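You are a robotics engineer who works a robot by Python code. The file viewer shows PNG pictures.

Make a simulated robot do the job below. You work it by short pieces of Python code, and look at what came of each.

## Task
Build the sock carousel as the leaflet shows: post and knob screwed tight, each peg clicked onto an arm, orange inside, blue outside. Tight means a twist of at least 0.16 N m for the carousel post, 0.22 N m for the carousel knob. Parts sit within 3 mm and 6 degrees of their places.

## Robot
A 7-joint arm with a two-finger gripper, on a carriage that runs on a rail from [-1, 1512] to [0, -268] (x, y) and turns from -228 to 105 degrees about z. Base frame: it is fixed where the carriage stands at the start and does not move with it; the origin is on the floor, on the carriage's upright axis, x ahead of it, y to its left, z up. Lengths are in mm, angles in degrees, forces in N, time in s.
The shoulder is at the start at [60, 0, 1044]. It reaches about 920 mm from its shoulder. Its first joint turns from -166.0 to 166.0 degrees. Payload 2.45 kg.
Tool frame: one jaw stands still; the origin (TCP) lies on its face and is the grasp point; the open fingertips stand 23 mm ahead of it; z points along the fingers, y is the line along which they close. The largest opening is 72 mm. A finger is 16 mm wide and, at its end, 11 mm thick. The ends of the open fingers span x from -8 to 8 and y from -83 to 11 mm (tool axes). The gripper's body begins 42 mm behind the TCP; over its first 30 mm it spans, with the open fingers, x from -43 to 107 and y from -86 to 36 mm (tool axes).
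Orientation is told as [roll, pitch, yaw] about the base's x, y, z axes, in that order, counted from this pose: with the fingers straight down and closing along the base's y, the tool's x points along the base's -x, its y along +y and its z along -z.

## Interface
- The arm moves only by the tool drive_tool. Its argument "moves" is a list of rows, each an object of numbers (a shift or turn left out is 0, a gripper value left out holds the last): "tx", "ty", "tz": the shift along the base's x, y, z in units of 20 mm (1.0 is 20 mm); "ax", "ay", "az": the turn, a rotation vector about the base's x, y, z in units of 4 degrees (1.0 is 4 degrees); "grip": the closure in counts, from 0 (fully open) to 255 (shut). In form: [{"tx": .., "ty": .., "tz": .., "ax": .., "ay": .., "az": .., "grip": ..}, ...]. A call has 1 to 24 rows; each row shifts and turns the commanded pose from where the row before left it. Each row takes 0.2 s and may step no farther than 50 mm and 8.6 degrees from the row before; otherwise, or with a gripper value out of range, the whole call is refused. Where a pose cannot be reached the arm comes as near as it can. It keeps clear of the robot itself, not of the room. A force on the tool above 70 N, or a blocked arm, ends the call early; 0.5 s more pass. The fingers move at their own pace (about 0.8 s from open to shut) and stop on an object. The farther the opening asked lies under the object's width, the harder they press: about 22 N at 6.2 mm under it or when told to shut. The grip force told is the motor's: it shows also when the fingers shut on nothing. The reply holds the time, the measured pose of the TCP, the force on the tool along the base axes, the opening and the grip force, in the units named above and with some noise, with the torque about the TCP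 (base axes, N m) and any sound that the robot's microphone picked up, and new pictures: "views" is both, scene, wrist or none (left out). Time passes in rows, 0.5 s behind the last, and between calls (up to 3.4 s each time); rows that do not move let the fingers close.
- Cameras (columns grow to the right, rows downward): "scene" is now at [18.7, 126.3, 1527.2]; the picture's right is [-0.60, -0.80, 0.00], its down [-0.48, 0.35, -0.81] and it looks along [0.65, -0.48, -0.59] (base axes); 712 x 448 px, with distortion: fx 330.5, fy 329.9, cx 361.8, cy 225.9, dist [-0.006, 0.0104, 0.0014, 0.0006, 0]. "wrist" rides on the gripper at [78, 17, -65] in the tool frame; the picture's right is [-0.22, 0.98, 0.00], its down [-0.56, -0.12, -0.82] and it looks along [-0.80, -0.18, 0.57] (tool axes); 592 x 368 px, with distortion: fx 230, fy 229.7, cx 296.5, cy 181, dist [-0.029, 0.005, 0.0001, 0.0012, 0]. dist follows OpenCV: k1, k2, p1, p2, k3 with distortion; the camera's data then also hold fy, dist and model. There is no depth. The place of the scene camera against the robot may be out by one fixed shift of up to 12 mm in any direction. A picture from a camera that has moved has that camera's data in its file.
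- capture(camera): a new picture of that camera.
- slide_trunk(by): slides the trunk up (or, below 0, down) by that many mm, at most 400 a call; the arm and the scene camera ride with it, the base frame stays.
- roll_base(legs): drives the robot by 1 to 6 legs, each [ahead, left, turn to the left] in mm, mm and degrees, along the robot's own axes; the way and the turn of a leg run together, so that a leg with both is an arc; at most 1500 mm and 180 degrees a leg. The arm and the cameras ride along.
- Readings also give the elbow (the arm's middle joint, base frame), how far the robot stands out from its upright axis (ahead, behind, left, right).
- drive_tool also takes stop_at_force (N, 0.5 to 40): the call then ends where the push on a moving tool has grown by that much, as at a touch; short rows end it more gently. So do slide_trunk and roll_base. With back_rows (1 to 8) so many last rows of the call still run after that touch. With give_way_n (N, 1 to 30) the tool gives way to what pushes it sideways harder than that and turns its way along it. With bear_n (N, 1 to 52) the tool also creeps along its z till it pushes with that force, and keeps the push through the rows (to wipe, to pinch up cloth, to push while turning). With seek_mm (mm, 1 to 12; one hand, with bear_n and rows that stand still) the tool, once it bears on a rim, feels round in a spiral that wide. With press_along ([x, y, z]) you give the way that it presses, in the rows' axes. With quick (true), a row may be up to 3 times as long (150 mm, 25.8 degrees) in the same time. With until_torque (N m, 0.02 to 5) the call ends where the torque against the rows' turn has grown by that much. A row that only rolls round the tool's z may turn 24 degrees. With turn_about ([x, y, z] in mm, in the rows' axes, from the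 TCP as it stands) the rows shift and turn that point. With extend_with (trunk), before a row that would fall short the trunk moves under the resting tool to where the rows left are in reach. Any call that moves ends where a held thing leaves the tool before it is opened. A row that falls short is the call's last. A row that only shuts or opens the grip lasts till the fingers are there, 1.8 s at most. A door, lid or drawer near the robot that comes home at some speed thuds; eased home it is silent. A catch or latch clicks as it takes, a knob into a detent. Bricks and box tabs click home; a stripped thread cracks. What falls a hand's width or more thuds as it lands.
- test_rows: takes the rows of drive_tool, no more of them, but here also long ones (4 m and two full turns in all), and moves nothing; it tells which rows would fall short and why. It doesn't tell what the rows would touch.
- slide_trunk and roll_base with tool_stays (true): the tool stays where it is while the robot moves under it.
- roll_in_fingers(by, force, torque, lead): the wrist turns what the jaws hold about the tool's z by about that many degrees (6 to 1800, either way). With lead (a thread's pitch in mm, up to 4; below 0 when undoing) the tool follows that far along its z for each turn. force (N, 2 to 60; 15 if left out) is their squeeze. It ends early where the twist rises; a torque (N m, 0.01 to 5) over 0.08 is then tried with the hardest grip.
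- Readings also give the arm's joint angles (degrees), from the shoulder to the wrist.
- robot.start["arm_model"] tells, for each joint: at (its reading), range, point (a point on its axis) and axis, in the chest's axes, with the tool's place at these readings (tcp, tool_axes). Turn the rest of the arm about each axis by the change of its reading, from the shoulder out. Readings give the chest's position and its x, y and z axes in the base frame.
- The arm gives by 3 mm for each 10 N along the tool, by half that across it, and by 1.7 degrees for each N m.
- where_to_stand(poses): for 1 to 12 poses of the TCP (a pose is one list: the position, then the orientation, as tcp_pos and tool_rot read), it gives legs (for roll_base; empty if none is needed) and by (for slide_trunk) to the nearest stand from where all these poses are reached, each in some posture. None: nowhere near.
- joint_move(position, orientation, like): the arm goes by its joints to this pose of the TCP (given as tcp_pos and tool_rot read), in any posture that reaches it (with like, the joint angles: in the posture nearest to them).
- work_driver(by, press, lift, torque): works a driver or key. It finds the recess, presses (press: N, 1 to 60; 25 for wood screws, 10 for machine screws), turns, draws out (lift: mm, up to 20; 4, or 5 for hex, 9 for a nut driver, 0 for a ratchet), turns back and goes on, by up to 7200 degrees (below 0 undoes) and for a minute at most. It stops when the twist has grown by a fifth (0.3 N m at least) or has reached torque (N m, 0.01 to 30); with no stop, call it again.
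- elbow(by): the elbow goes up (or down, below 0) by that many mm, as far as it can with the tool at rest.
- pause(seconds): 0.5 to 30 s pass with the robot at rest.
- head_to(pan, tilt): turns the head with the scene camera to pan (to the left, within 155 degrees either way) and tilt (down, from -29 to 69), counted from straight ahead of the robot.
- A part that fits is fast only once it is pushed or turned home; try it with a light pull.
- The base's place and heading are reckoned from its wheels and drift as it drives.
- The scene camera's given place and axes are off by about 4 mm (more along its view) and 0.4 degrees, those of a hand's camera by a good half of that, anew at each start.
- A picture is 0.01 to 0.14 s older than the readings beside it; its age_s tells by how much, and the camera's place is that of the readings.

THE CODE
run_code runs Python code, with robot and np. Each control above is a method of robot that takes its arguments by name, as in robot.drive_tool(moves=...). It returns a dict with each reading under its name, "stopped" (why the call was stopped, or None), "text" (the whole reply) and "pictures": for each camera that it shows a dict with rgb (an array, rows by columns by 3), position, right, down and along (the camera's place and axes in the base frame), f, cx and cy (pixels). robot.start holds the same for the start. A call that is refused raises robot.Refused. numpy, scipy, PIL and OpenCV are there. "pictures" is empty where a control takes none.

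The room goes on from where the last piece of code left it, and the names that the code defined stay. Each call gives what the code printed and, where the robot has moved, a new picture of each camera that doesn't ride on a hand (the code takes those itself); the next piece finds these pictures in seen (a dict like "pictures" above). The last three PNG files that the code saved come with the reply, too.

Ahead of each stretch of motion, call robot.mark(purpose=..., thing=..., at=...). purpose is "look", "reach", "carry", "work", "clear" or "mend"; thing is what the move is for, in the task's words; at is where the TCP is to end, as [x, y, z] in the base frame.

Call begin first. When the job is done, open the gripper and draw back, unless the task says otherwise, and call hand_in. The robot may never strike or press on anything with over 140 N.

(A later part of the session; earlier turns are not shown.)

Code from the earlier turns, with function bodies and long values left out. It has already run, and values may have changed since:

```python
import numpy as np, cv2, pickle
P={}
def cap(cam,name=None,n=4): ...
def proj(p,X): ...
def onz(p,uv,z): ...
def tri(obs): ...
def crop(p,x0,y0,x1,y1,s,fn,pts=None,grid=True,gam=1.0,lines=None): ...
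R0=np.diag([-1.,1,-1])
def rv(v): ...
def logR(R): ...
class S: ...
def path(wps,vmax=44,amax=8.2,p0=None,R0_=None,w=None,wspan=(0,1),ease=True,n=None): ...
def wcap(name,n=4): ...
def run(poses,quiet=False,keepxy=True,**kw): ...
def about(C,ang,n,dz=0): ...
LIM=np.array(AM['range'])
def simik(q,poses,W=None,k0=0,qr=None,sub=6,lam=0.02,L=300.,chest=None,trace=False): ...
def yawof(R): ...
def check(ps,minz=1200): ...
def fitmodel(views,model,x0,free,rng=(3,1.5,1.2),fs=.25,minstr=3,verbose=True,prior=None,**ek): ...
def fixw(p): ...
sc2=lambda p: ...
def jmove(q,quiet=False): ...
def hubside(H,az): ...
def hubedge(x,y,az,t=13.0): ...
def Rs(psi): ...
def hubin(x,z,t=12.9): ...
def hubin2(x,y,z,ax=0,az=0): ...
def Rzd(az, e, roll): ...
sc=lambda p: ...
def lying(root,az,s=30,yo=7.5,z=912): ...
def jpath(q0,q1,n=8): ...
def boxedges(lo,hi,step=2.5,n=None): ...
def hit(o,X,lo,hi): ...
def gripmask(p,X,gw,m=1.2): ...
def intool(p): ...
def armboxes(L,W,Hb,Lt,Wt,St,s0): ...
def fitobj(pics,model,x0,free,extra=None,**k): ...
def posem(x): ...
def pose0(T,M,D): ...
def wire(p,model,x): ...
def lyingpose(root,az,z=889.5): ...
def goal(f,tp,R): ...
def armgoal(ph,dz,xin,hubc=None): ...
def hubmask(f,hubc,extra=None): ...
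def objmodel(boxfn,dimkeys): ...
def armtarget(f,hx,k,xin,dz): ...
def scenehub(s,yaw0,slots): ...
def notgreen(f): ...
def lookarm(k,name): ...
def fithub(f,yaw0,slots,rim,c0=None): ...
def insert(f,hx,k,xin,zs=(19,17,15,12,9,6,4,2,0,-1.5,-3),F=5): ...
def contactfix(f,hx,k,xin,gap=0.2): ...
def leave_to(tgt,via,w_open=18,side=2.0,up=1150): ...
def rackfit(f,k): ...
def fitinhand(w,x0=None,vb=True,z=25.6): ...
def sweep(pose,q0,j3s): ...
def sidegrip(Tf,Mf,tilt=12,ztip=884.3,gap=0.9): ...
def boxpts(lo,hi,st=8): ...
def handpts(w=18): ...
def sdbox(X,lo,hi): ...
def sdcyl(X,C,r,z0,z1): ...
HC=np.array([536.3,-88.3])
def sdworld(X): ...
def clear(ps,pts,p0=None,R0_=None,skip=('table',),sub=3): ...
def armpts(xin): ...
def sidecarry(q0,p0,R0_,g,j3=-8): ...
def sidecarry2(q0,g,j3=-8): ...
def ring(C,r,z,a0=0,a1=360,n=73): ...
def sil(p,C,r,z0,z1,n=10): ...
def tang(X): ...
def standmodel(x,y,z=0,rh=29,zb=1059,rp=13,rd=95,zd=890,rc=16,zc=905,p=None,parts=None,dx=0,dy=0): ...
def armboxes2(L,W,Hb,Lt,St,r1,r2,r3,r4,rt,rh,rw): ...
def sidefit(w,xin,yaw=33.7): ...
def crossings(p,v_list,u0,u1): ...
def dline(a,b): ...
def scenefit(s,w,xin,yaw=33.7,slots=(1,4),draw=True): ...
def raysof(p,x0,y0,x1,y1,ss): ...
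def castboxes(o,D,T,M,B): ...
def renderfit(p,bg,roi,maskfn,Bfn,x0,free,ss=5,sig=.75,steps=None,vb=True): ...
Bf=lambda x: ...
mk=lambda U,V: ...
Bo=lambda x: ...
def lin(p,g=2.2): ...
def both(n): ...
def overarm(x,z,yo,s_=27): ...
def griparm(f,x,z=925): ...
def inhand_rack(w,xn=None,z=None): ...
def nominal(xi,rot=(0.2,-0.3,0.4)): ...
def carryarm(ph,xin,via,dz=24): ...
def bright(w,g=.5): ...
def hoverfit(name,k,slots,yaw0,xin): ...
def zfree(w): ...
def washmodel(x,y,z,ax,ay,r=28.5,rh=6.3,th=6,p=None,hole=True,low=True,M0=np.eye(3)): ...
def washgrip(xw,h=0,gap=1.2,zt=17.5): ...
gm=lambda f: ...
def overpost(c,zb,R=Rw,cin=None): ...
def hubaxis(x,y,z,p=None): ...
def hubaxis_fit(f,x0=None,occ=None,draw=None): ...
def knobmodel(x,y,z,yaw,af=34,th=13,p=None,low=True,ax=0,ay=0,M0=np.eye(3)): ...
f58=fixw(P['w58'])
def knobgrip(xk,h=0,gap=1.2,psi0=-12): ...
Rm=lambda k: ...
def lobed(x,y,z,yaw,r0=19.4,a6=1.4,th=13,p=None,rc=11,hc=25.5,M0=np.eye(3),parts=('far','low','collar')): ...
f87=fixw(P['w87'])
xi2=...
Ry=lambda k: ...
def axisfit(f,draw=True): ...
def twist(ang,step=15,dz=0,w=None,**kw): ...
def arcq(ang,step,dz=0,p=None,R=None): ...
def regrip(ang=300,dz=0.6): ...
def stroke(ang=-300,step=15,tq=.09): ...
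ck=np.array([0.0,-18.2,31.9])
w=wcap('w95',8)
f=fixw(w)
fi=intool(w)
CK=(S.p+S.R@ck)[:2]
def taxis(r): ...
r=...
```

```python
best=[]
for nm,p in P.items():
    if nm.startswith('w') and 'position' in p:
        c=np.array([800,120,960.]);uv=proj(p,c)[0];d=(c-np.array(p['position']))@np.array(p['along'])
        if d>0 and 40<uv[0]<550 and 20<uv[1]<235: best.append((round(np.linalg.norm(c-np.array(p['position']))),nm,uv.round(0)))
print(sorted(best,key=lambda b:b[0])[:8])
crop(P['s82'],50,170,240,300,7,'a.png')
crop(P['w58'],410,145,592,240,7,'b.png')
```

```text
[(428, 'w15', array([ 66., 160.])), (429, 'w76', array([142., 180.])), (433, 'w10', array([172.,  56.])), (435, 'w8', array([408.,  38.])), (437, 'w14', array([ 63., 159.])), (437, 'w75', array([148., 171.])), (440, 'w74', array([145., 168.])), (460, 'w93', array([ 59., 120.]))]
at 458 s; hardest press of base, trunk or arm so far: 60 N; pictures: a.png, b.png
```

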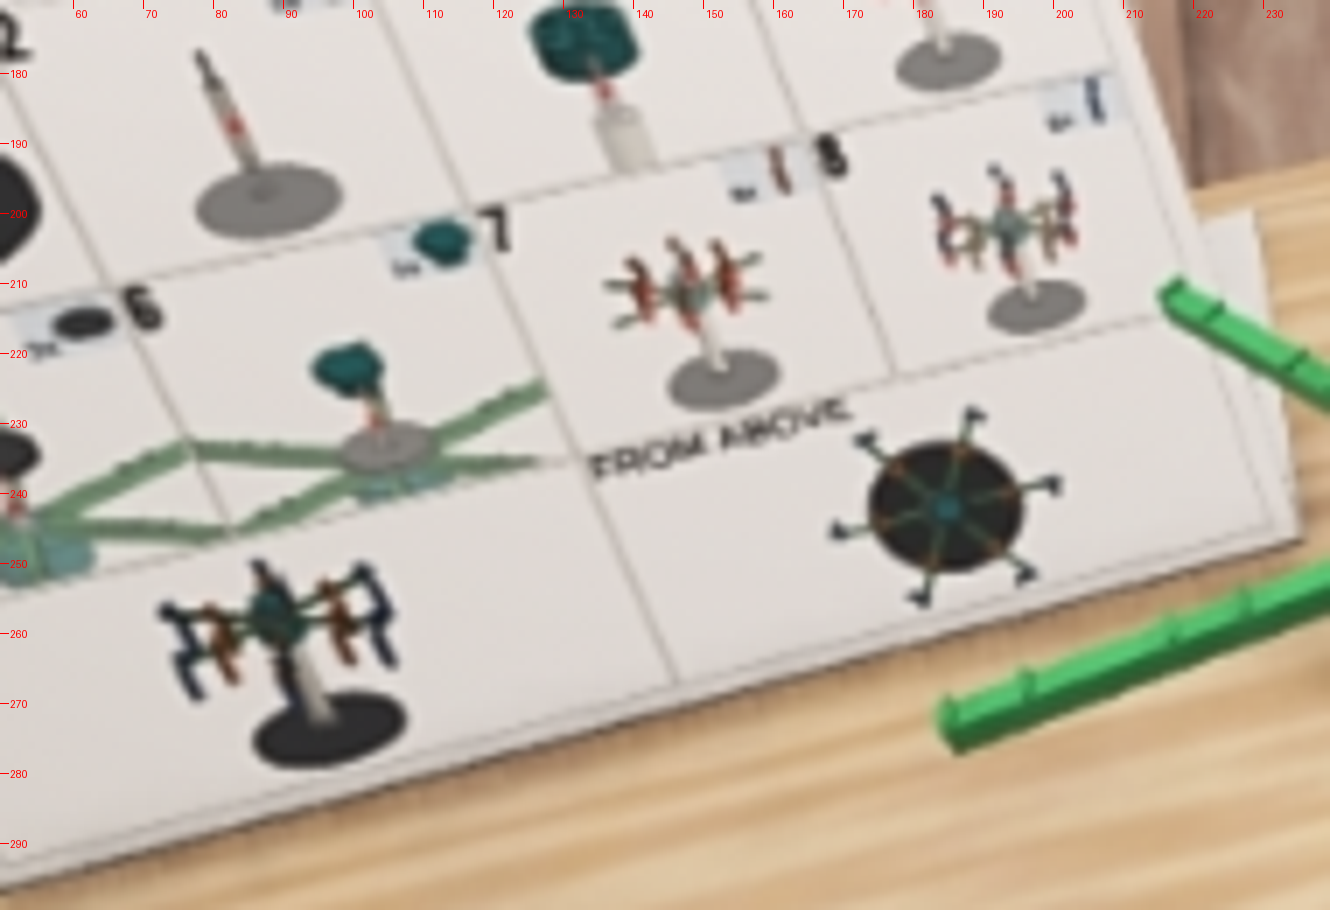

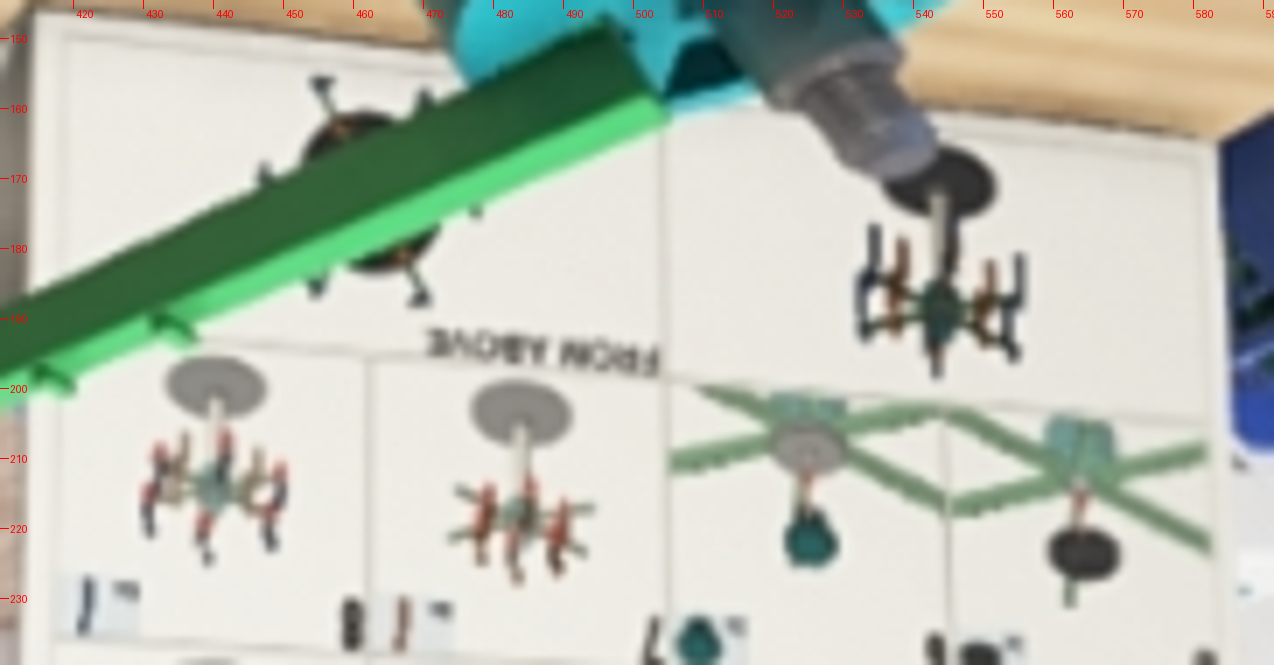

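```python
ARMS=[33+60*k for k in range(6)]
def pegpos(col,i): return np.array([698.3-.1*i,-460.4-37.6*i,975.]) if col=='o' else np.array([767.8+.25*i,-459.5-38.1*i,975.])
def peggrip(Tp,Mp,tilt,h=0,gap=7.9):
    """Tp: point on the bar's top under the head's middle; Mp: x along the arm outwards, y anticlockwise, z up"""
    t=np.radians(tilt);M0_=Mp@rv([0,0,90]);R=M0_@rv([0,-tilt,0])@R0
    tip=np.array([-min(1.5,tilt/10),gap,3.2+4*np.sin(t)]);return Tp+M0_@tip-R[:,2]*23+[0,0,h],R
MR=rv([0,0,270])
def seat(ph,col,c=None): M=rv([0,0,ph]);return np.r_[HC if c is None else c,1097.5]+M@[79.6 if col=='o' else 131.3,0,0],M
def pegcarry(p0,R0_,g,delta,vmax=36,hov=14):
    Rd=lambda k:rv([0,0,delta*k])@R0_;top=max(g[0][2]+105,1228);a=p0+[0,0,0];b=g[0]
    m=lambda k:a[:2]*(1-k)+b[:2]*k
    wps=[(p0+[0,0,30]+R0_[:,0]*[1,1,0]*4,R0_),(np.r_[m(.12),p0[2]+125],Rd(.12)),(np.r_[m(.45),top-8],Rd(.45)),(np.r_[m(.8),top],Rd(.8)),(np.r_[b[:2],b[2]+70],g[1]),(b+[0,0,hov],g[1])]
    return path(wps,p0=p0,R0_=R0_,vmax=vmax)
def pegreach(p0,R0_,tgt,delta,w=22):
    Rd=lambda k:rv([0,0,delta*k])@R0_;b=tgt[0];m=lambda k:p0[:2]*(1-k)+b[:2]*k;Rt=lambda k:rv(logR(tgt[1]@Rd(1).T)*k)@Rd(k)
    wps=[(p0+[0,0,35],R0_),(np.r_[m(.3),p0[2]+62],Rt(.3)),(np.r_[m(.65),p0[2]+45],Rt(.65)),(np.r_[m(.96),b[2]+45],Rt(.97)),tgt]
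    return path(wps,p0=p0,R0_=R0_,w=w,wspan=(.3,.7))
PLAN=[('o',0,0,93,183),('o',1,0,153,-117),('o',2,0,33,123),('o',3,4,333,63),('o',4,9,213,-57),('o',5,14,273,3),('b',0,12,93,183),('b',1,15,153,-117),('b',2,19,33,123),('b',3,24,333,63),('b',4,29,213,-57),('b',5,35,273,3)]
def simplan(PLAN,q,p0,Rb,dprev):
    for col,i,tl,ph,dl in PLAN:
        gp=peggrip(pegpos(col,i),MR,tl);hv=peggrip(pegpos(col,i),MR,tl,h=30);a=pegreach(p0,Rb,hv,dprev)+[gp]
        g=peggrip(*seat(ph,col),tl);b=pegcarry(*gp,g,dl)+[g];o=simik(q,a+b,sub=2);m=np.minimum(o[:,:7]-LIM[:,0],LIM[:,1]-o[:,:7]).min(0)
        print(col,i,ph,len(a),len(b),'pick',o[len(a)-1,:7].round(0),'place',o[-1,:7].round(0),'marg',m.min().round(),'j6',np.abs(o[:,5]).min().round(),'elb',o[:,9].min().round(),'err',o[:,10].max().round(1))
        q=o[-1,:7];p0,Rb=g;dprev=-dl
simplan(PLAN,S.last['joint angles'],S.p,S.R,-yawof(S.R))
```

```text
o 0 93 19 28 pick [ -3.  59.  27.  61. -47.  77. -22.] place [ -24.   46.   61.   86.  -66.   87. -147.] marg 17.0 j6 77.0 elb 1285.0 err 0.0
o 1 153 26 22 pick [ -1.  60.  26.  57. -47.  80. -27.] place [-47.  24.  16. 102. -25.  65. 136.] marg 23.0 j6 65.0 elb 1275.0 err 0.0
o 2 33 18 22 pick [  1.  63.  26.  52. -49.  83. -32.] place [ -27.   47.   50.   74.  -61.   89. -101.] marg 38.0 j6 69.0 elb 1260.0 err 0.0
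o 3 333 19 20 pick [  5.  63.  27.  52. -46.  78. -34.] place [-20.  40.  44.  83. -48.  76. -47.] marg 48.0 j6 76.0 elb 1260.0 err 0.0
o 4 213 16 22 pick [  8.  63.  27.  52. -43.  72. -36.] place [-33.  21.  27. 109. -40.  63.  84.] marg 38.0 j6 63.0 elb 1260.0 err 0.0
o 5 273 18 22 pick [ 13.  64.  30.  51. -42.  67. -38.] place [-18.  24.  36. 108. -41.  49.  25.] marg 39.0 j6 49.0 elb 1254.0 err 0.0
b 0 93 13 28 pick [ -5.  64.  30.  50. -47.  70. -19.] place [ -34.   54.   59.   68.  -68.  106. -158.] marg 5.0 j6 53.0 elb 1252.0 err 0.0
b 1 153 26 23 pick [ -1.  64.  30.  51. -46.  66. -22.] place [-55.  27.  17.  97. -38.  84. 141.] marg 11.0 j6 66.0 elb 1251.0 err 0.0
b 2 33 19 22 pick [  3.  65.  32.  51. -45.  61. -23.] place [ -28.   59.   55.   53.  -56.  100. -116.] marg 34.0 j6 61.0 elb 1248.0 err 0.0
b 3 333 19 20 pick [  7.  65.  33.  52. -41.  54. -25.] place [ -5.  45.  54.  86. -38.  56. -49.] marg 48.0 j6 54.0 elb 1246.0 err 0.0
b 4 213 16 23 pick [ 11.  66.  34.  52. -38.  49. -29.] place [-40.  16.  27. 121. -63.  67. 106.] marg 26.0 j6 47.0 elb 1239.0 err 0.0
b 5 273 18 21 pick [ 16.  69.  42.  51. -42.  44. -30.] place [-18.  15.  26. 124. -66.  16.  63.] marg 23.0 j6 16.0 elb 1222.0 err 0.0
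at 458 s; hardest press of base, trunk or arm so far: 60 N; pictures: none, as the robot has not moved
```

```python
def sdworld(X):
    D={'hub':sdcyl(X,HC,29,1058,1105),'knob':sdcyl(X,HC,21,1105,1132),'post':sdcyl(X,HC,14,883,1060),'table':X[:,2]-883,'leaflet':sdbox(X,[745,6,883],[900,500,1150])}
    for nm,xw_ in (('o',698.3),('b',768)):
        D['wall'+nm]=sdbox(X,[xw_-4,-675,883],[xw_+4,-434,975])
    for (col,i) in RACK:
        Y=X-pegpos(col,i);D['peg%s%d'%(col,i)]=np.minimum(sdbox(Y,[-9,-7,-85],[8,7,11.5]),sdbox(Y,[-19,-5.5,-85],[-5,5.5,-18]))
    for a in ARMS: D['arm%d'%a]=sdbox((X-np.r_[HC,1085.5])@rv([0,0,a]),[13,-4,0],[147,4,14])
    for (col,ph) in DONE:
        T,M=seat(ph,col);Y=(X-T)@(M@rv([0,0,90]));D['on%s%d'%(col,ph)]=np.minimum(sdbox(Y,[-9,-7,-85],[8,7,11.5]),sdbox(Y,[-19,-5.5,-85],[-5,5.5,-18]))
    return D
RACK=[(c,i) for c in 'ob' for i in range(6)];DONE=[]
hv=peggrip(pegpos('o',0),MR,0,h=32)
C3=np.r_[CK,S.p[2]];p1=C3+S.R[:,1]*22.5
ps0=[(S.p,S.R,45),(p1+[0,0,4],S.R)]
ps=ps0+pegreach(ps0[-1][0],S.R,hv,-yawof(S.R))
ok=check(ps,1150);c1=clear(ps[4:],handpts(45),*ps[3][:2])
if ok and c1>5:
    robot.mark(purpose='clear',thing='carousel knob',at=[float(v) for v in ps[3][0]])
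    r=run(ps[:1],quiet=True)
    robot.mark(purpose='reach',thing='orange peg',at=[float(v) for v in hv[0]-[0,0,32]])
    r=run(ps[1:]);w=wcap('w96',8);f=fixw(w);s=cap('scene','s96',8)
    crop(w,150,30,420,240,5,'a.png',gam=.7);crop(s,170,170,370,330,6,'b.png')
```

```text
rows 20 end q [ -3.  57.  27.  59. -47.  82. -24.] | margins [120.  61. 120.  57. 117.  71.  42.] | min|j6| 73.0 | elbow z 1298.0 | err 0.0
clear {'knob': (34.1, 0), 'wallo': (35.2, 15), 'pego0': (23.7, 15), 'pego1': (23.7, 15), 'pego2': (29.2, 15)}
clock 462.8 | tcp_po [698.1, -452.8, 1032.8] | tool_r [0.0, -0.2, 0.4] | force [0.4, -0.4, -1.1] | torque [0.02, -0.03, 0.0] | grip_w 22.5 | grip_f 0.0 | joint  [-3.6, 56.3, 25.9, 59.7, -46.1, 80.8, -24.7]
   > joints allow a turn about the tool's z of: [290.0, -150.0]
   > hardest press of base, trunk or arm so far: 60 N
   > stops so far: 1
   err [-0.2 -0.3 -0.4] [ 0.  -0.2  0.4]
at 463 s; hardest press of base, trunk or arm so far: 60 N; pictures: scene, a.png, b.png
```

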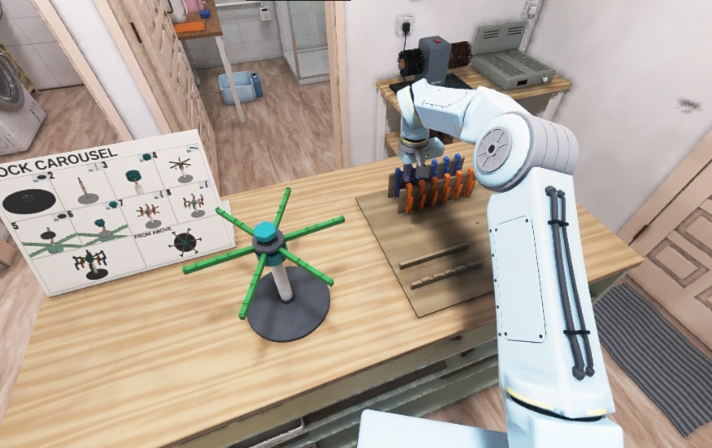

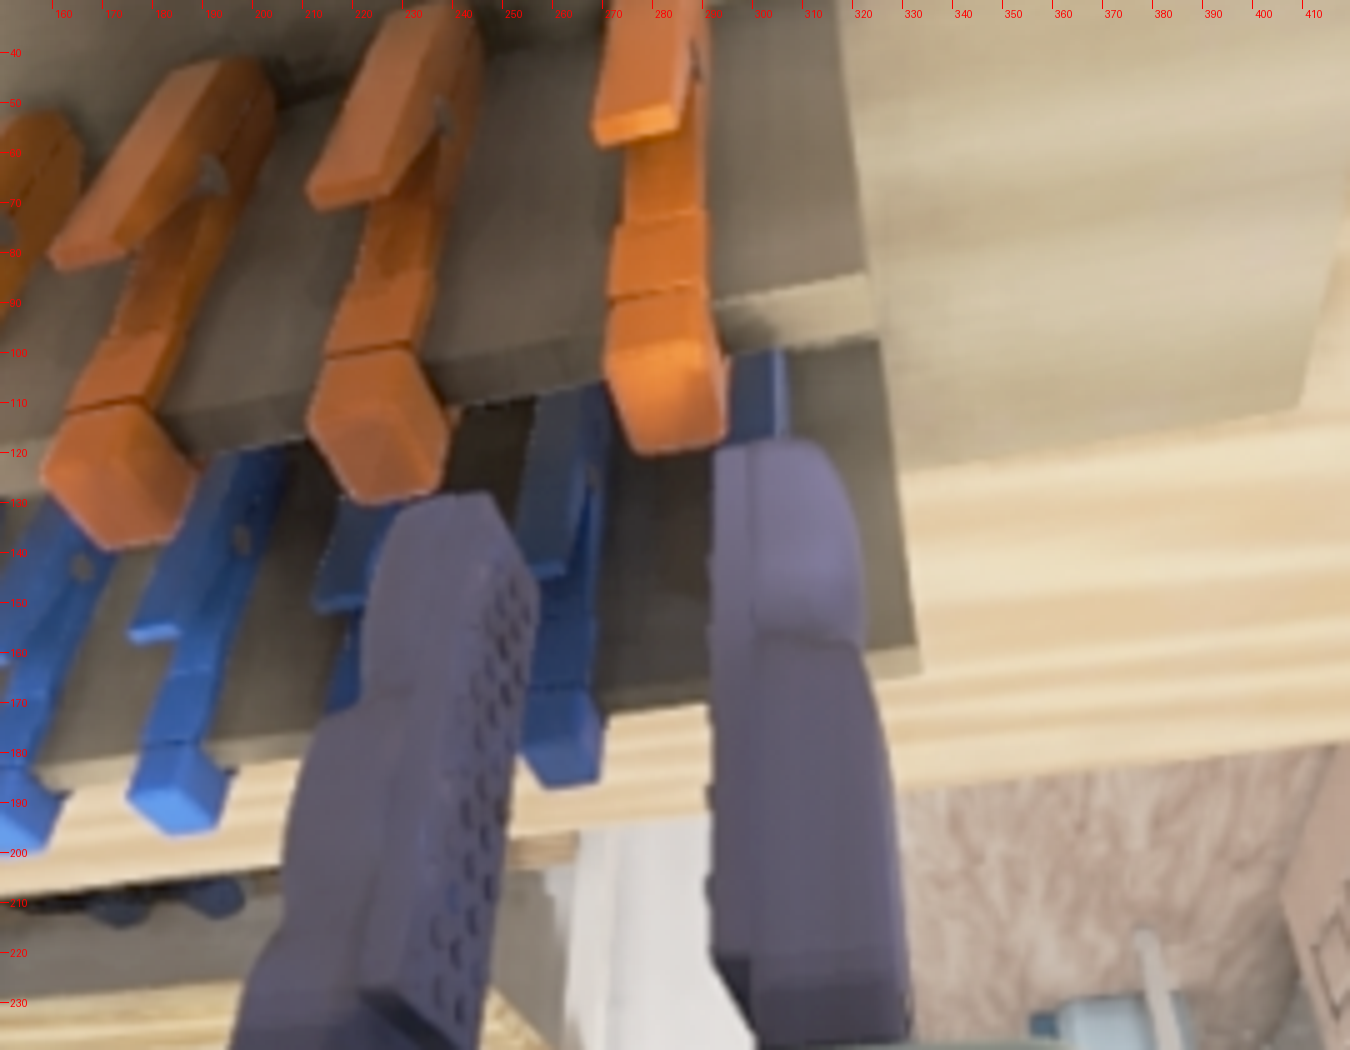

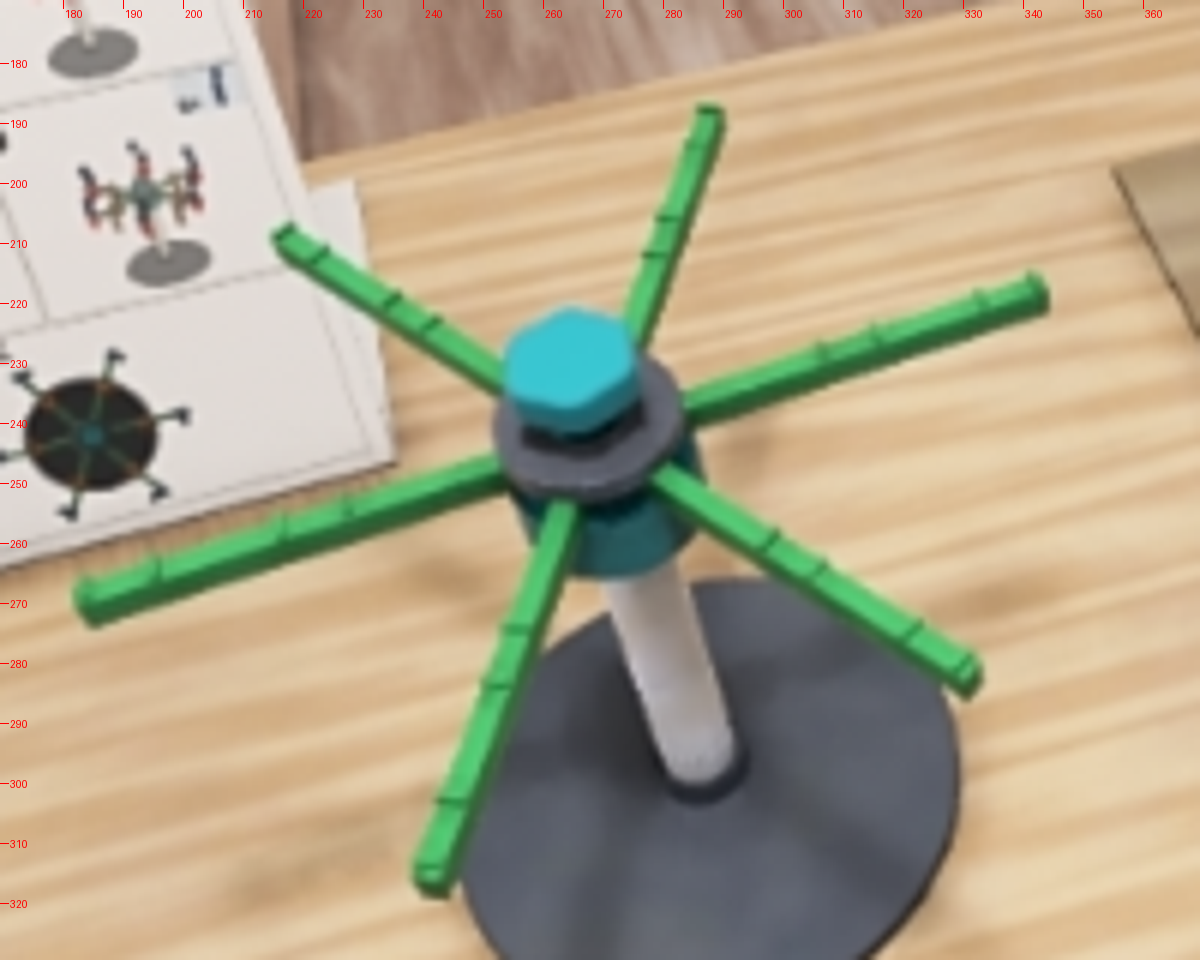

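```python
def pegboxes(a,b,h,hc,tc,bb,hl,xl,tl):
    return [([-a,-b,0],[a,b,h],(5,5,4)),([-a,-b,-hc],[-a+tc,b,0],(0,5,6)),([a-tc,-b,-hc],[a,b,0],(0,0,0)),([-a-.2,-bb,-45],[-a+tc,bb,-hc],(0,0,4)),([xl-tl/2,-bb,-hl-3],[xl+tl/2,bb,-hl],(0,4,0))]
PD=dict(a=7.5,b=6.5,h=11,hc=15,tc=3.2,bb=5,hl=19,xl=-17,tl=3)
pegm=objmodel(pegboxes,list(PD));OK=dict(chan=[1,0,-1],minstr=2)
xs=[pose0(pegpos('o',i),np.eye(3),PD) for i in range(3)]
crop(w,150,30,330,150,7,'a.png',gam=.7,lines=sum([wire(f,pegm,x_) for x_ in xs],[]))
crop(w,150,30,330,150,7,'b.png',gam=.6)
f87=fixw(P['w87'])
print('lever',tri([(f,[276.3,55.3]),(f87,[362.5,203]),(f58,[150.5,122])]))
print('cheek foot',tri([(f,[281.5,73]),(f87,[368,212.3])]),'seam',tri([(f,[281,87.7]),(f87,[372.5,239])]))
print('wall',tri([(f,[322.3,84]),(f87,[419,231.5])]),tri([(f,[325,97.3]),(f87,[420.5,236.5])]))
```

```text
Traceback (most recent call last):
  File "code211", line 6, in <module>
    crop(w,150,30,330,150,7,'a.png',gam=.7,lines=sum([wire(f,pegm,x_) for x_ in xs],[]))
                                                      ~~~~^^^^^^^^^^^
  File "code108", line 49, in wire
    _,_,M,B=model(**x);T=np.array([x['x'],x['y'],x['z']]);out=[]
            ~~~~~^^^^^
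  File "code114", line 6, in model
    return np.vstack([e[0] for e in E])@M.T+[x,y,z],np.vstack([e[1] for e in E])@M.T,M,B
           ~~~~~~~~~^^^^^^^^^^^^^^^^^^^
ValueError: all the input array dimensions except for the concatenation axis must match exactly, but along dimension 1, the array at index 0 has size 3 and the array at index 2 has size 0
at 463 s; hardest press of base, trunk or arm so far: 60 N; pictures: none, as the robot has not moved
```

```python
def pegboxes(a,b,h,hc,tc,bb,hl,xl,tl):
    return [([-a,-b,0],[a,b,h],(5,5,4)),([-a,-b,-hc],[-a+tc,b,0],(0,5,6)),([a-tc,-b,-hc],[a,b,0],(0,0,1)),([-a-.2,-bb,-45],[-a+tc,bb,-hc],(0,0,4)),([xl-tl/2,-bb,-hl-3],[xl+tl/2,bb,-hl],(0,4,0))]
pegm=objmodel(pegboxes,list(PD))
crop(w,150,30,330,150,7,'a.png',gam=.7,lines=sum([wire(f,pegm,x_) for x_ in xs],[]))
crop(w,150,30,330,150,7,'b.png',gam=.6)
f87=fixw(P['w87'])
print('lever',tri([(f,[276.3,55.3]),(f87,[362.5,203]),(f58,[150.5,122])]))
print('cheek foot',tri([(f,[281.5,73]),(f87,[368,212.3])]),'seam',tri([(f,[281,87.7]),(f87,[372.5,239])]))
print('wall',tri([(f,[322.3,84]),(f87,[419,231.5])]),tri([(f,[325,97.3]),(f87,[420.5,236.5])]))
```

```text
lever (array([ 680.55, -461.3 ,  958.23]), [array([ 0.37, -0.77]), array([-0.39, -0.99]), array([-0.14,  0.61])])
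cheek foot (array([ 691.44, -460.74,  959.95]), [array([ 0.71, -0.19]), array([-0.72,  0.26])]) seam (array([ 691.05, -460.66,  976.6 ]), [array([ 0.15, -0.03]), array([-0.14,  0.05])])
wall (array([ 694.77, -436.65,  975.05]), [array([ 0.48, -0.16]), array([-0.55,  0.16])]) (array([ 704.38, -436.02,  974.58]), [array([ 0.63, -0.2 ]), array([-0.72,  0.2 ])])
at 463 s; hardest press of base, trunk or arm so far: 60 N; pictures: a.png, b.png
```

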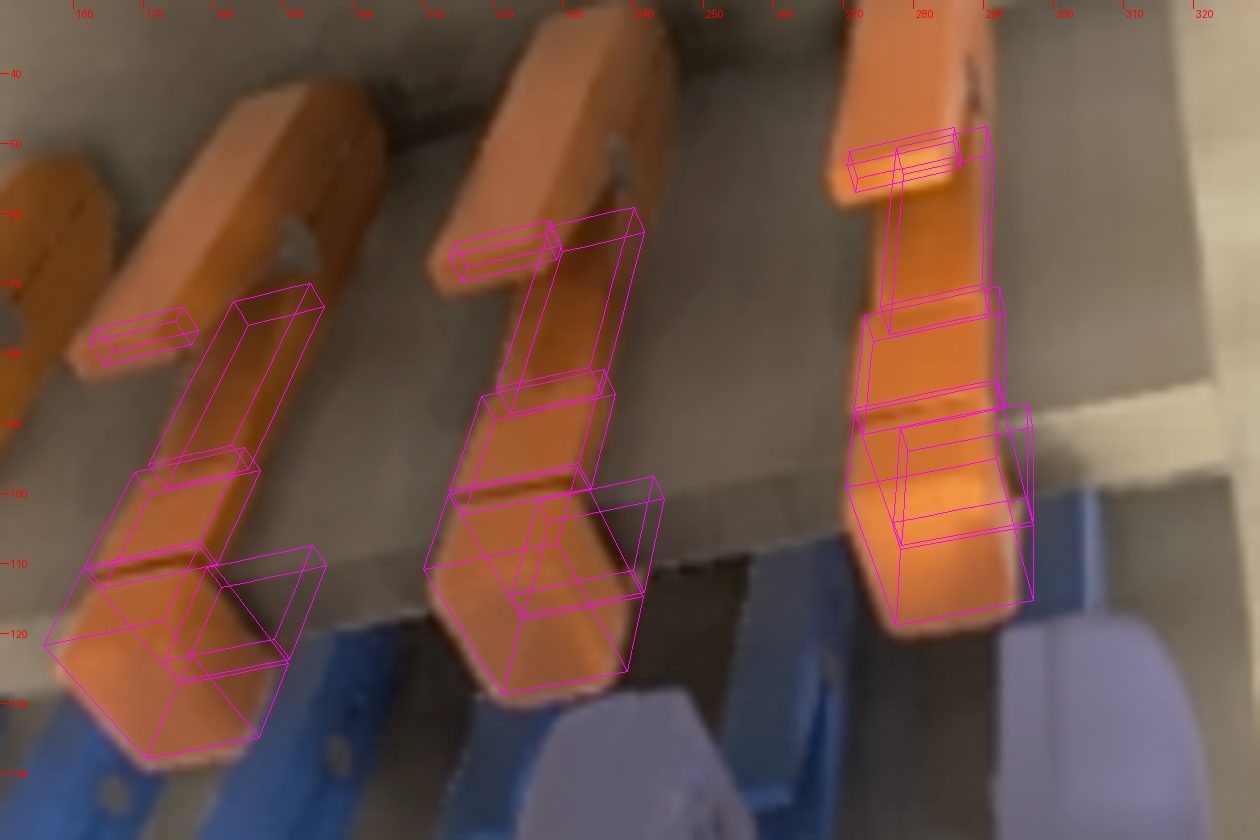

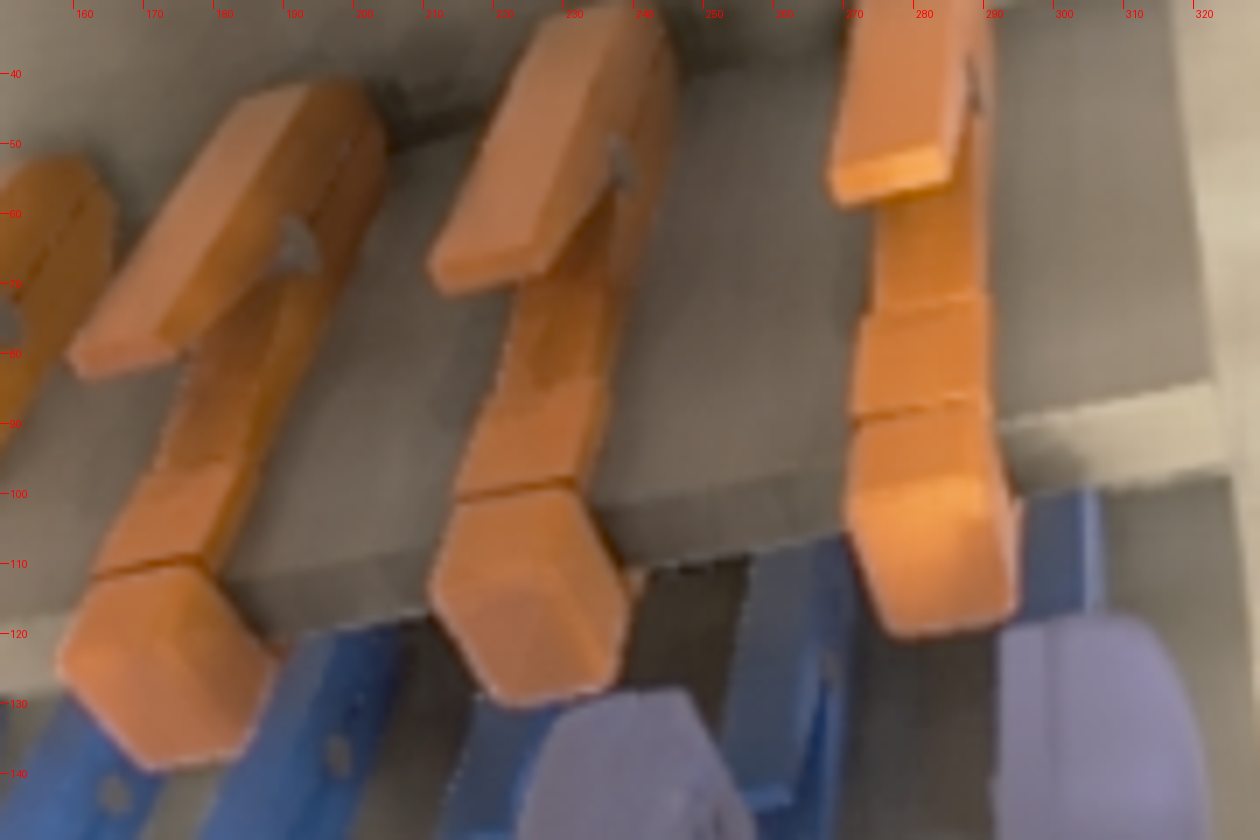

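```python
PD.update(a=7.4,b=6.0,h=10.5,hc=16,hl=17.5,xl=-18,bb=5.2)
def nowall(p,uv,Y): return ~((Y[:,0]>-3)&(Y[:,2]<-.2))&(Y[:,2]>-32)&(Y[:,0]>-12)
out=[]
for i in range(3):
    x_=pose0(pegpos('o',i)+[.5,-.4,.5],np.eye(3),PD)
    x_,e=fitobj([f],pegm,x_,['x','y'],rng=(2,1.5),extra=nowall,verbose=False,minstr=2)
    x_,e=fitobj([f],pegm,x_,['x','y','a','b','h','bb'],rng=(1.5,1.2,1),extra=nowall,minstr=2);out.append(x_)
crop(w,150,30,330,150,7,'a.png',gam=.7,lines=sum([wire(f,pegm,x_) for x_ in out],[]))
for uv in ([310,86.7],[310,99.3],[250,98.5],[250,109.6]): print(onz(f,uv,975.3))
```

```text
{'x': 699.43, 'y': -461.42, 'a': 7.8, 'b': 6.18, 'h': 10.58, 'bb': 5.45} med 0.19 n 72
{'x': 698.8, 'y': -498.96, 'a': 6.96, 'b': 6.3, 'h': 10.26, 'bb': 5.37} med 0.1 n 70
{'x': 699.36, 'y': -536.53, 'a': 7.44, 'b': 6.31, 'h': 10.96, 'bb': 5.47} med 0.1 n 76
[ 694.86 -444.2   975.3 ]
[ 703.4  -445.62  975.3 ]
[ 694.88 -481.62  975.3 ]
[ 702.73 -484.7   975.3 ]
at 463 s; hardest press of base, trunk or arm so far: 60 N; pictures: a.png
```

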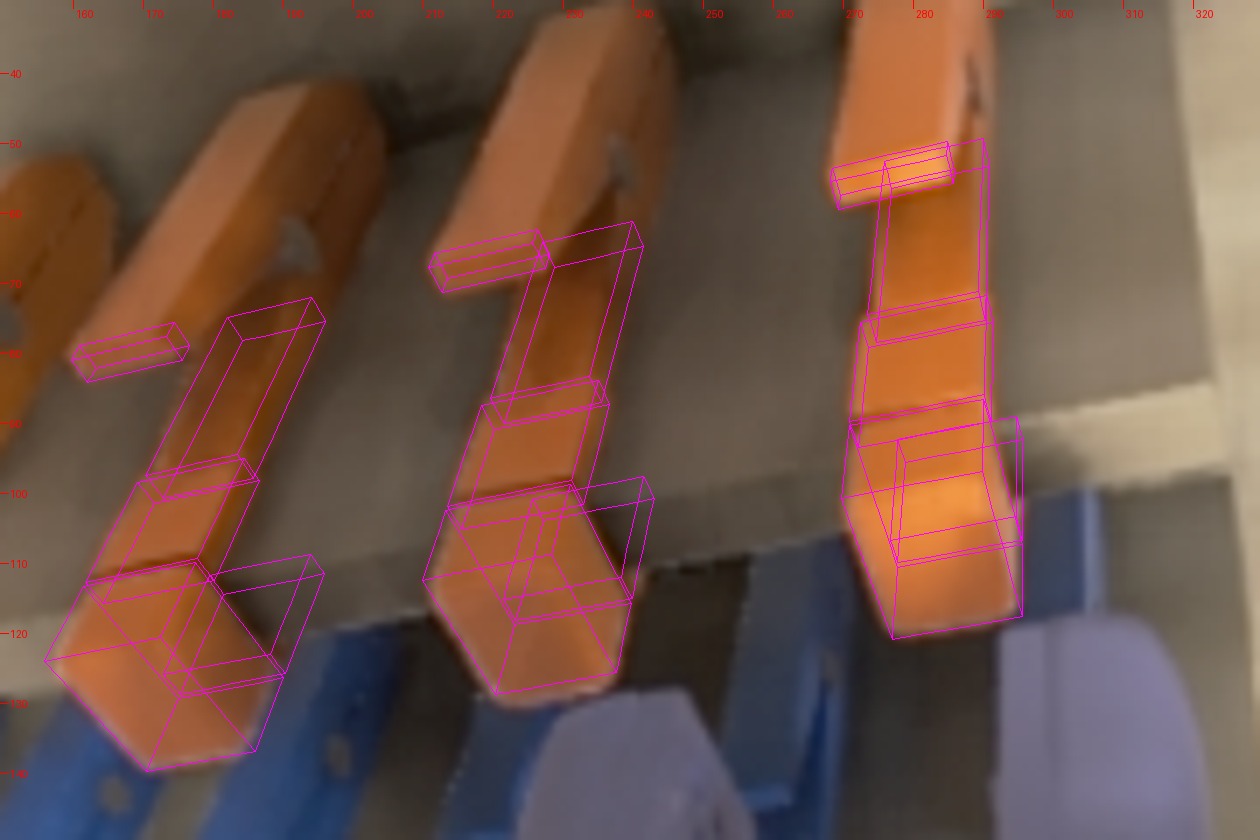

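```python
PD.update(a=7.4,b=6.25,h=10.6,bb=5.45)
def rackpeg(f,col,i,T0=None,z=975.5,draw=None):
    x_=pose0(np.r_[(pegpos(col,i) if T0 is None else T0)[:2],z],np.eye(3),PD)
    x_,e=fitobj([f],pegm,x_,['x','y'],rng=(5,3,2),extra=nowall,verbose=False,minstr=2,chan=[1,0,-1])
    x_,e=fitobj([f],pegm,x_,['x','y'],rng=(1.5,1.2,1),extra=nowall,minstr=2)
    if draw: crop(f,*draw,'a.png',gam=.7,lines=wire(f,pegm,x_))
    return x_
xp=rackpeg(f,'o',0);Tp=posem(xp)[0]
ps=[goal(f,*peggrip(Tp,MR,0,h=h_,gap=6.9)) for h_ in (18,8,2,0)]
r=run(ps,stop_at_force=4,quiet=True);print(r['stopped'])
if not r['stopped']:
    r=run([(S.p,S.R,0)]);w=wcap('w97',8);f=fixw(w)
    crop(w,190,50,380,220,7,'a.png',gam=.6)
```

```text
{'x': 699.05, 'y': -461.42} med 0.2 n 73
None
clock 465.0 | tcp_po [699.1, -452.9, 1002.8] | tool_r [0.1, 0.2, -0.2] | force [0.0, -0.2, 0.0] | torque [0.02, -0.02, 0.02] | grip_w 10.9 | grip_f 21.8 | joint  [-3.9, 58.8, 25.4, 60.0, -45.6, 77.9, -22.9]
   > mean force: [-0.22, -0.23, -0.01]
   > joints allow a turn about the tool's z of: [280.0, -150.0]
   > hardest press of base, trunk or arm so far: 60 N
   > stops so far: 1
   err [-1.35  0.14 -0.69] [0.17 0.11 0.13]
at 465 s; hardest press of base, trunk or arm so far: 60 N; pictures: scene, a.png
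```

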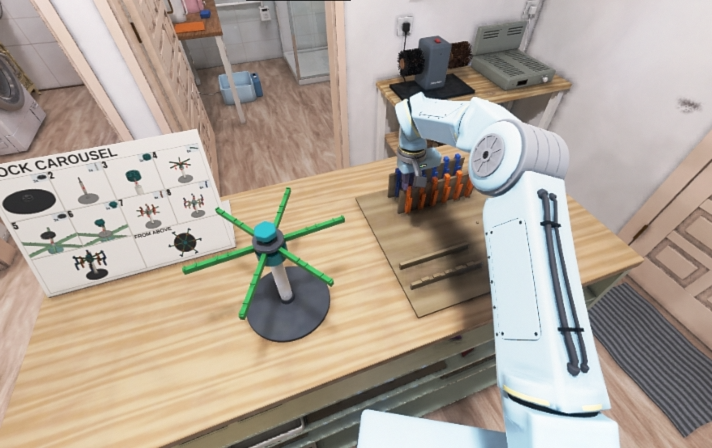

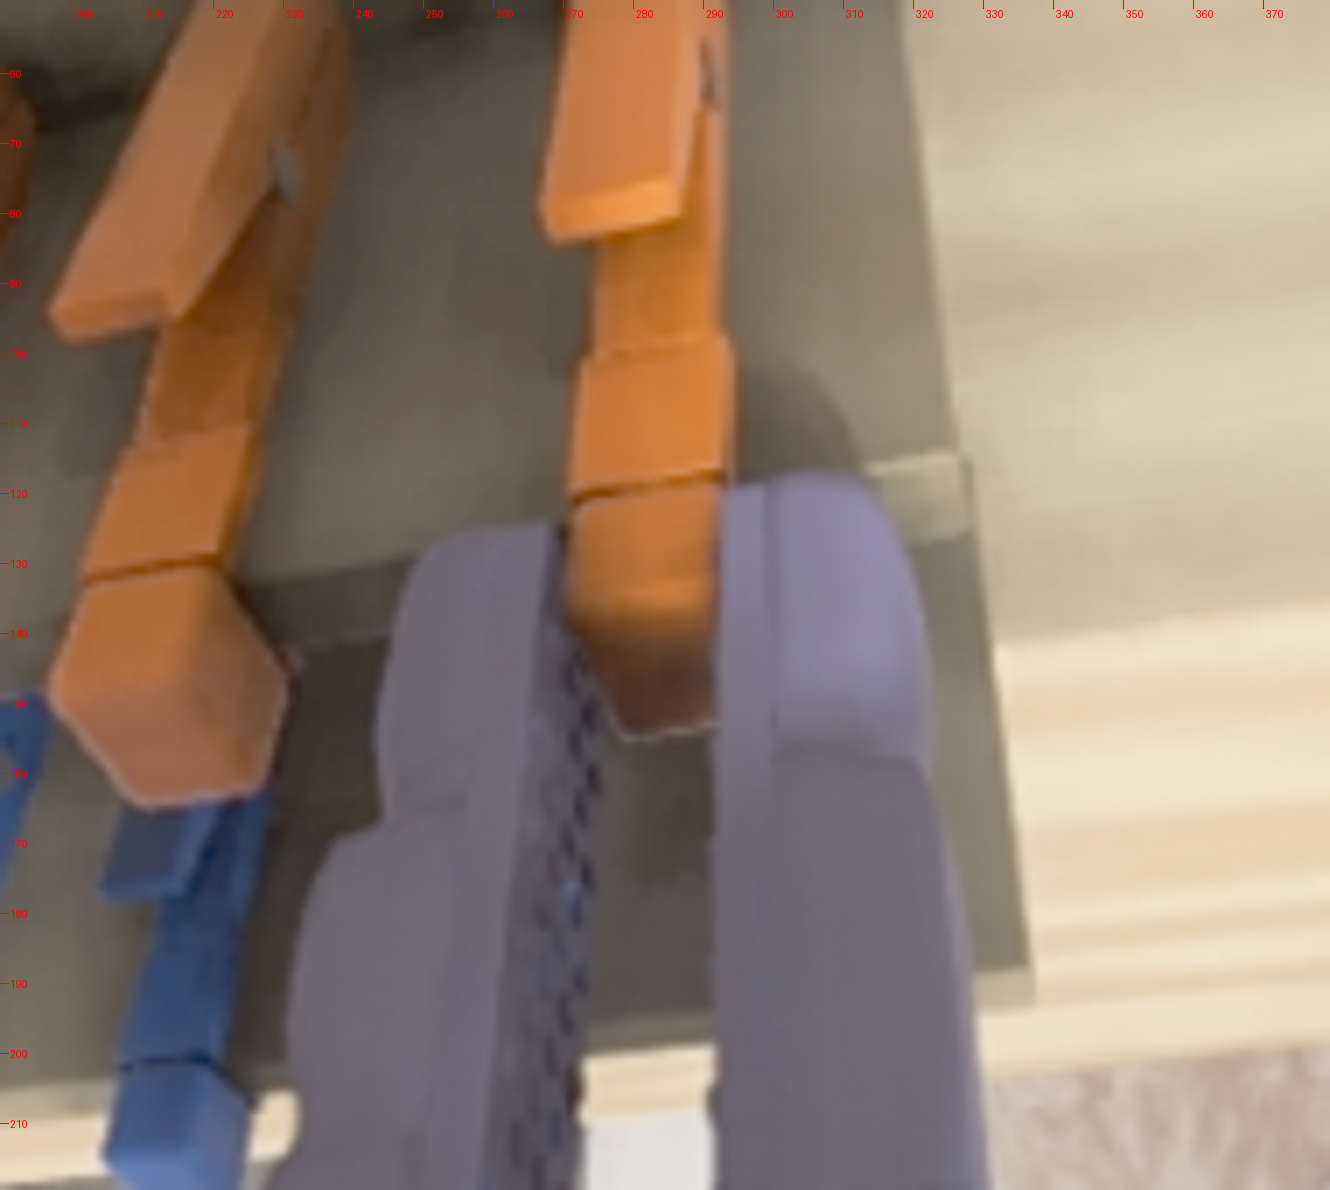

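```python
def wallmodel(x,z,rz=0,y0=0,spans=None):
    Xs=[np.c_[np.full(12,x+s_*4.0),np.linspace(a,b,12),np.full(12,z)] for s_ in(-1,1) for a,b in spans]
    X=np.vstack(Xs);X[:,0]-=np.radians(rz)*(X[:,1]-y0);return X,np.tile([0,1.,0],(len(X),1))
def rowmodel(x,y,z,rz,pitch=37.55,ids=(1,2),**k):
    M=rv([0,0,rz]);o=[pegm(**pose0(np.array([x,y,z])+M@[0,-pitch*i,0],M,PD)) for i in ids]
    return np.vstack([a[0] for a in o]),np.vstack([a[1] for a in o])
for nm in ('w96','w97'):
    f_=fixw(P[nm]);res=[]
    for i in (1,2,3): res.append(posem(rackpeg(f_,'o',i))[0])
    print(nm,f_['t'],np.diff(res,axis=0).round(2))
f=fixw(w);fi=intool(w);fi['gw']=w['gw']
Mt=f['R'].T;xin=pose0(Mt@(np.array([699,-461,975.5])-f['t']),Mt,PD);xin['y']=-5.6
def held(p,uv,Y): return ~((Y[:,0]>-3)&(Y[:,2]<-.2))&(Y[:,2]>-32)
xin,e=fitobj([fi],pegm,xin,['x','y'],rng=(3,2,1.2),extra=held,minstr=2);print(xin['z'])
xi2,e=fitobj([fi],pegm,xin,['x','y','z','ry'],rng=(1.5,1.2),extra=held,minstr=2)
crop(w,190,50,380,220,7,'a.png',gam=.6,lines=wire(fi,pegm,xin))
for uv in ([320,115.3],[321,127.7],[238,131.5],[238,141.5]): print(onz(f,uv,975.5), 'peg',f['t']+f['R']@posem(xin)[0])
```

```text
{'x': 699.25, 'y': -498.91} med 0.17 n 69
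{'x': 699.43, 'y': -536.68} med 0.18 n 76
{'x': 699.68, 'y': -574.77} med 0.11 n 75
w96 [ 696.9  -453.97 1031.41] [[  0.17 -37.77   0.  ]
 [  0.26 -38.09   0.  ]]
{'x': 701.03, 'y': -498.92} med 0.26 n 75
{'x': 700.64, 'y': -536.12} med 0.11 n 75
{'x': 701.19, 'y': -574.64} med 0.15 n 72
w97 [ 700.67 -453.53 1001.41] [[ -0.39 -37.2    0.  ]
 [  0.55 -38.52   0.  ]]
{'x': -0.27, 'y': -4.94} med 0.23 n 53
25.905504604217022
{'x': 0.29, 'y': -4.67, 'z': 25.21, 'ry': 0.6} med 0.3 n 54
[ 695.84 -439.31  975.5 ] peg [ 700.81 -458.43  975.5 ]
[ 704.01 -439.91  975.5 ] peg [ 700.81 -458.43  975.5 ]
[ 696.82 -483.7   975.5 ] peg [ 700.81 -458.43  975.5 ]
[ 703.81 -486.85  975.5 ] peg [ 700.81 -458.43  975.5 ]
at 465 s; hardest press of base, trunk or arm so far: 60 N; pictures: a.png
```

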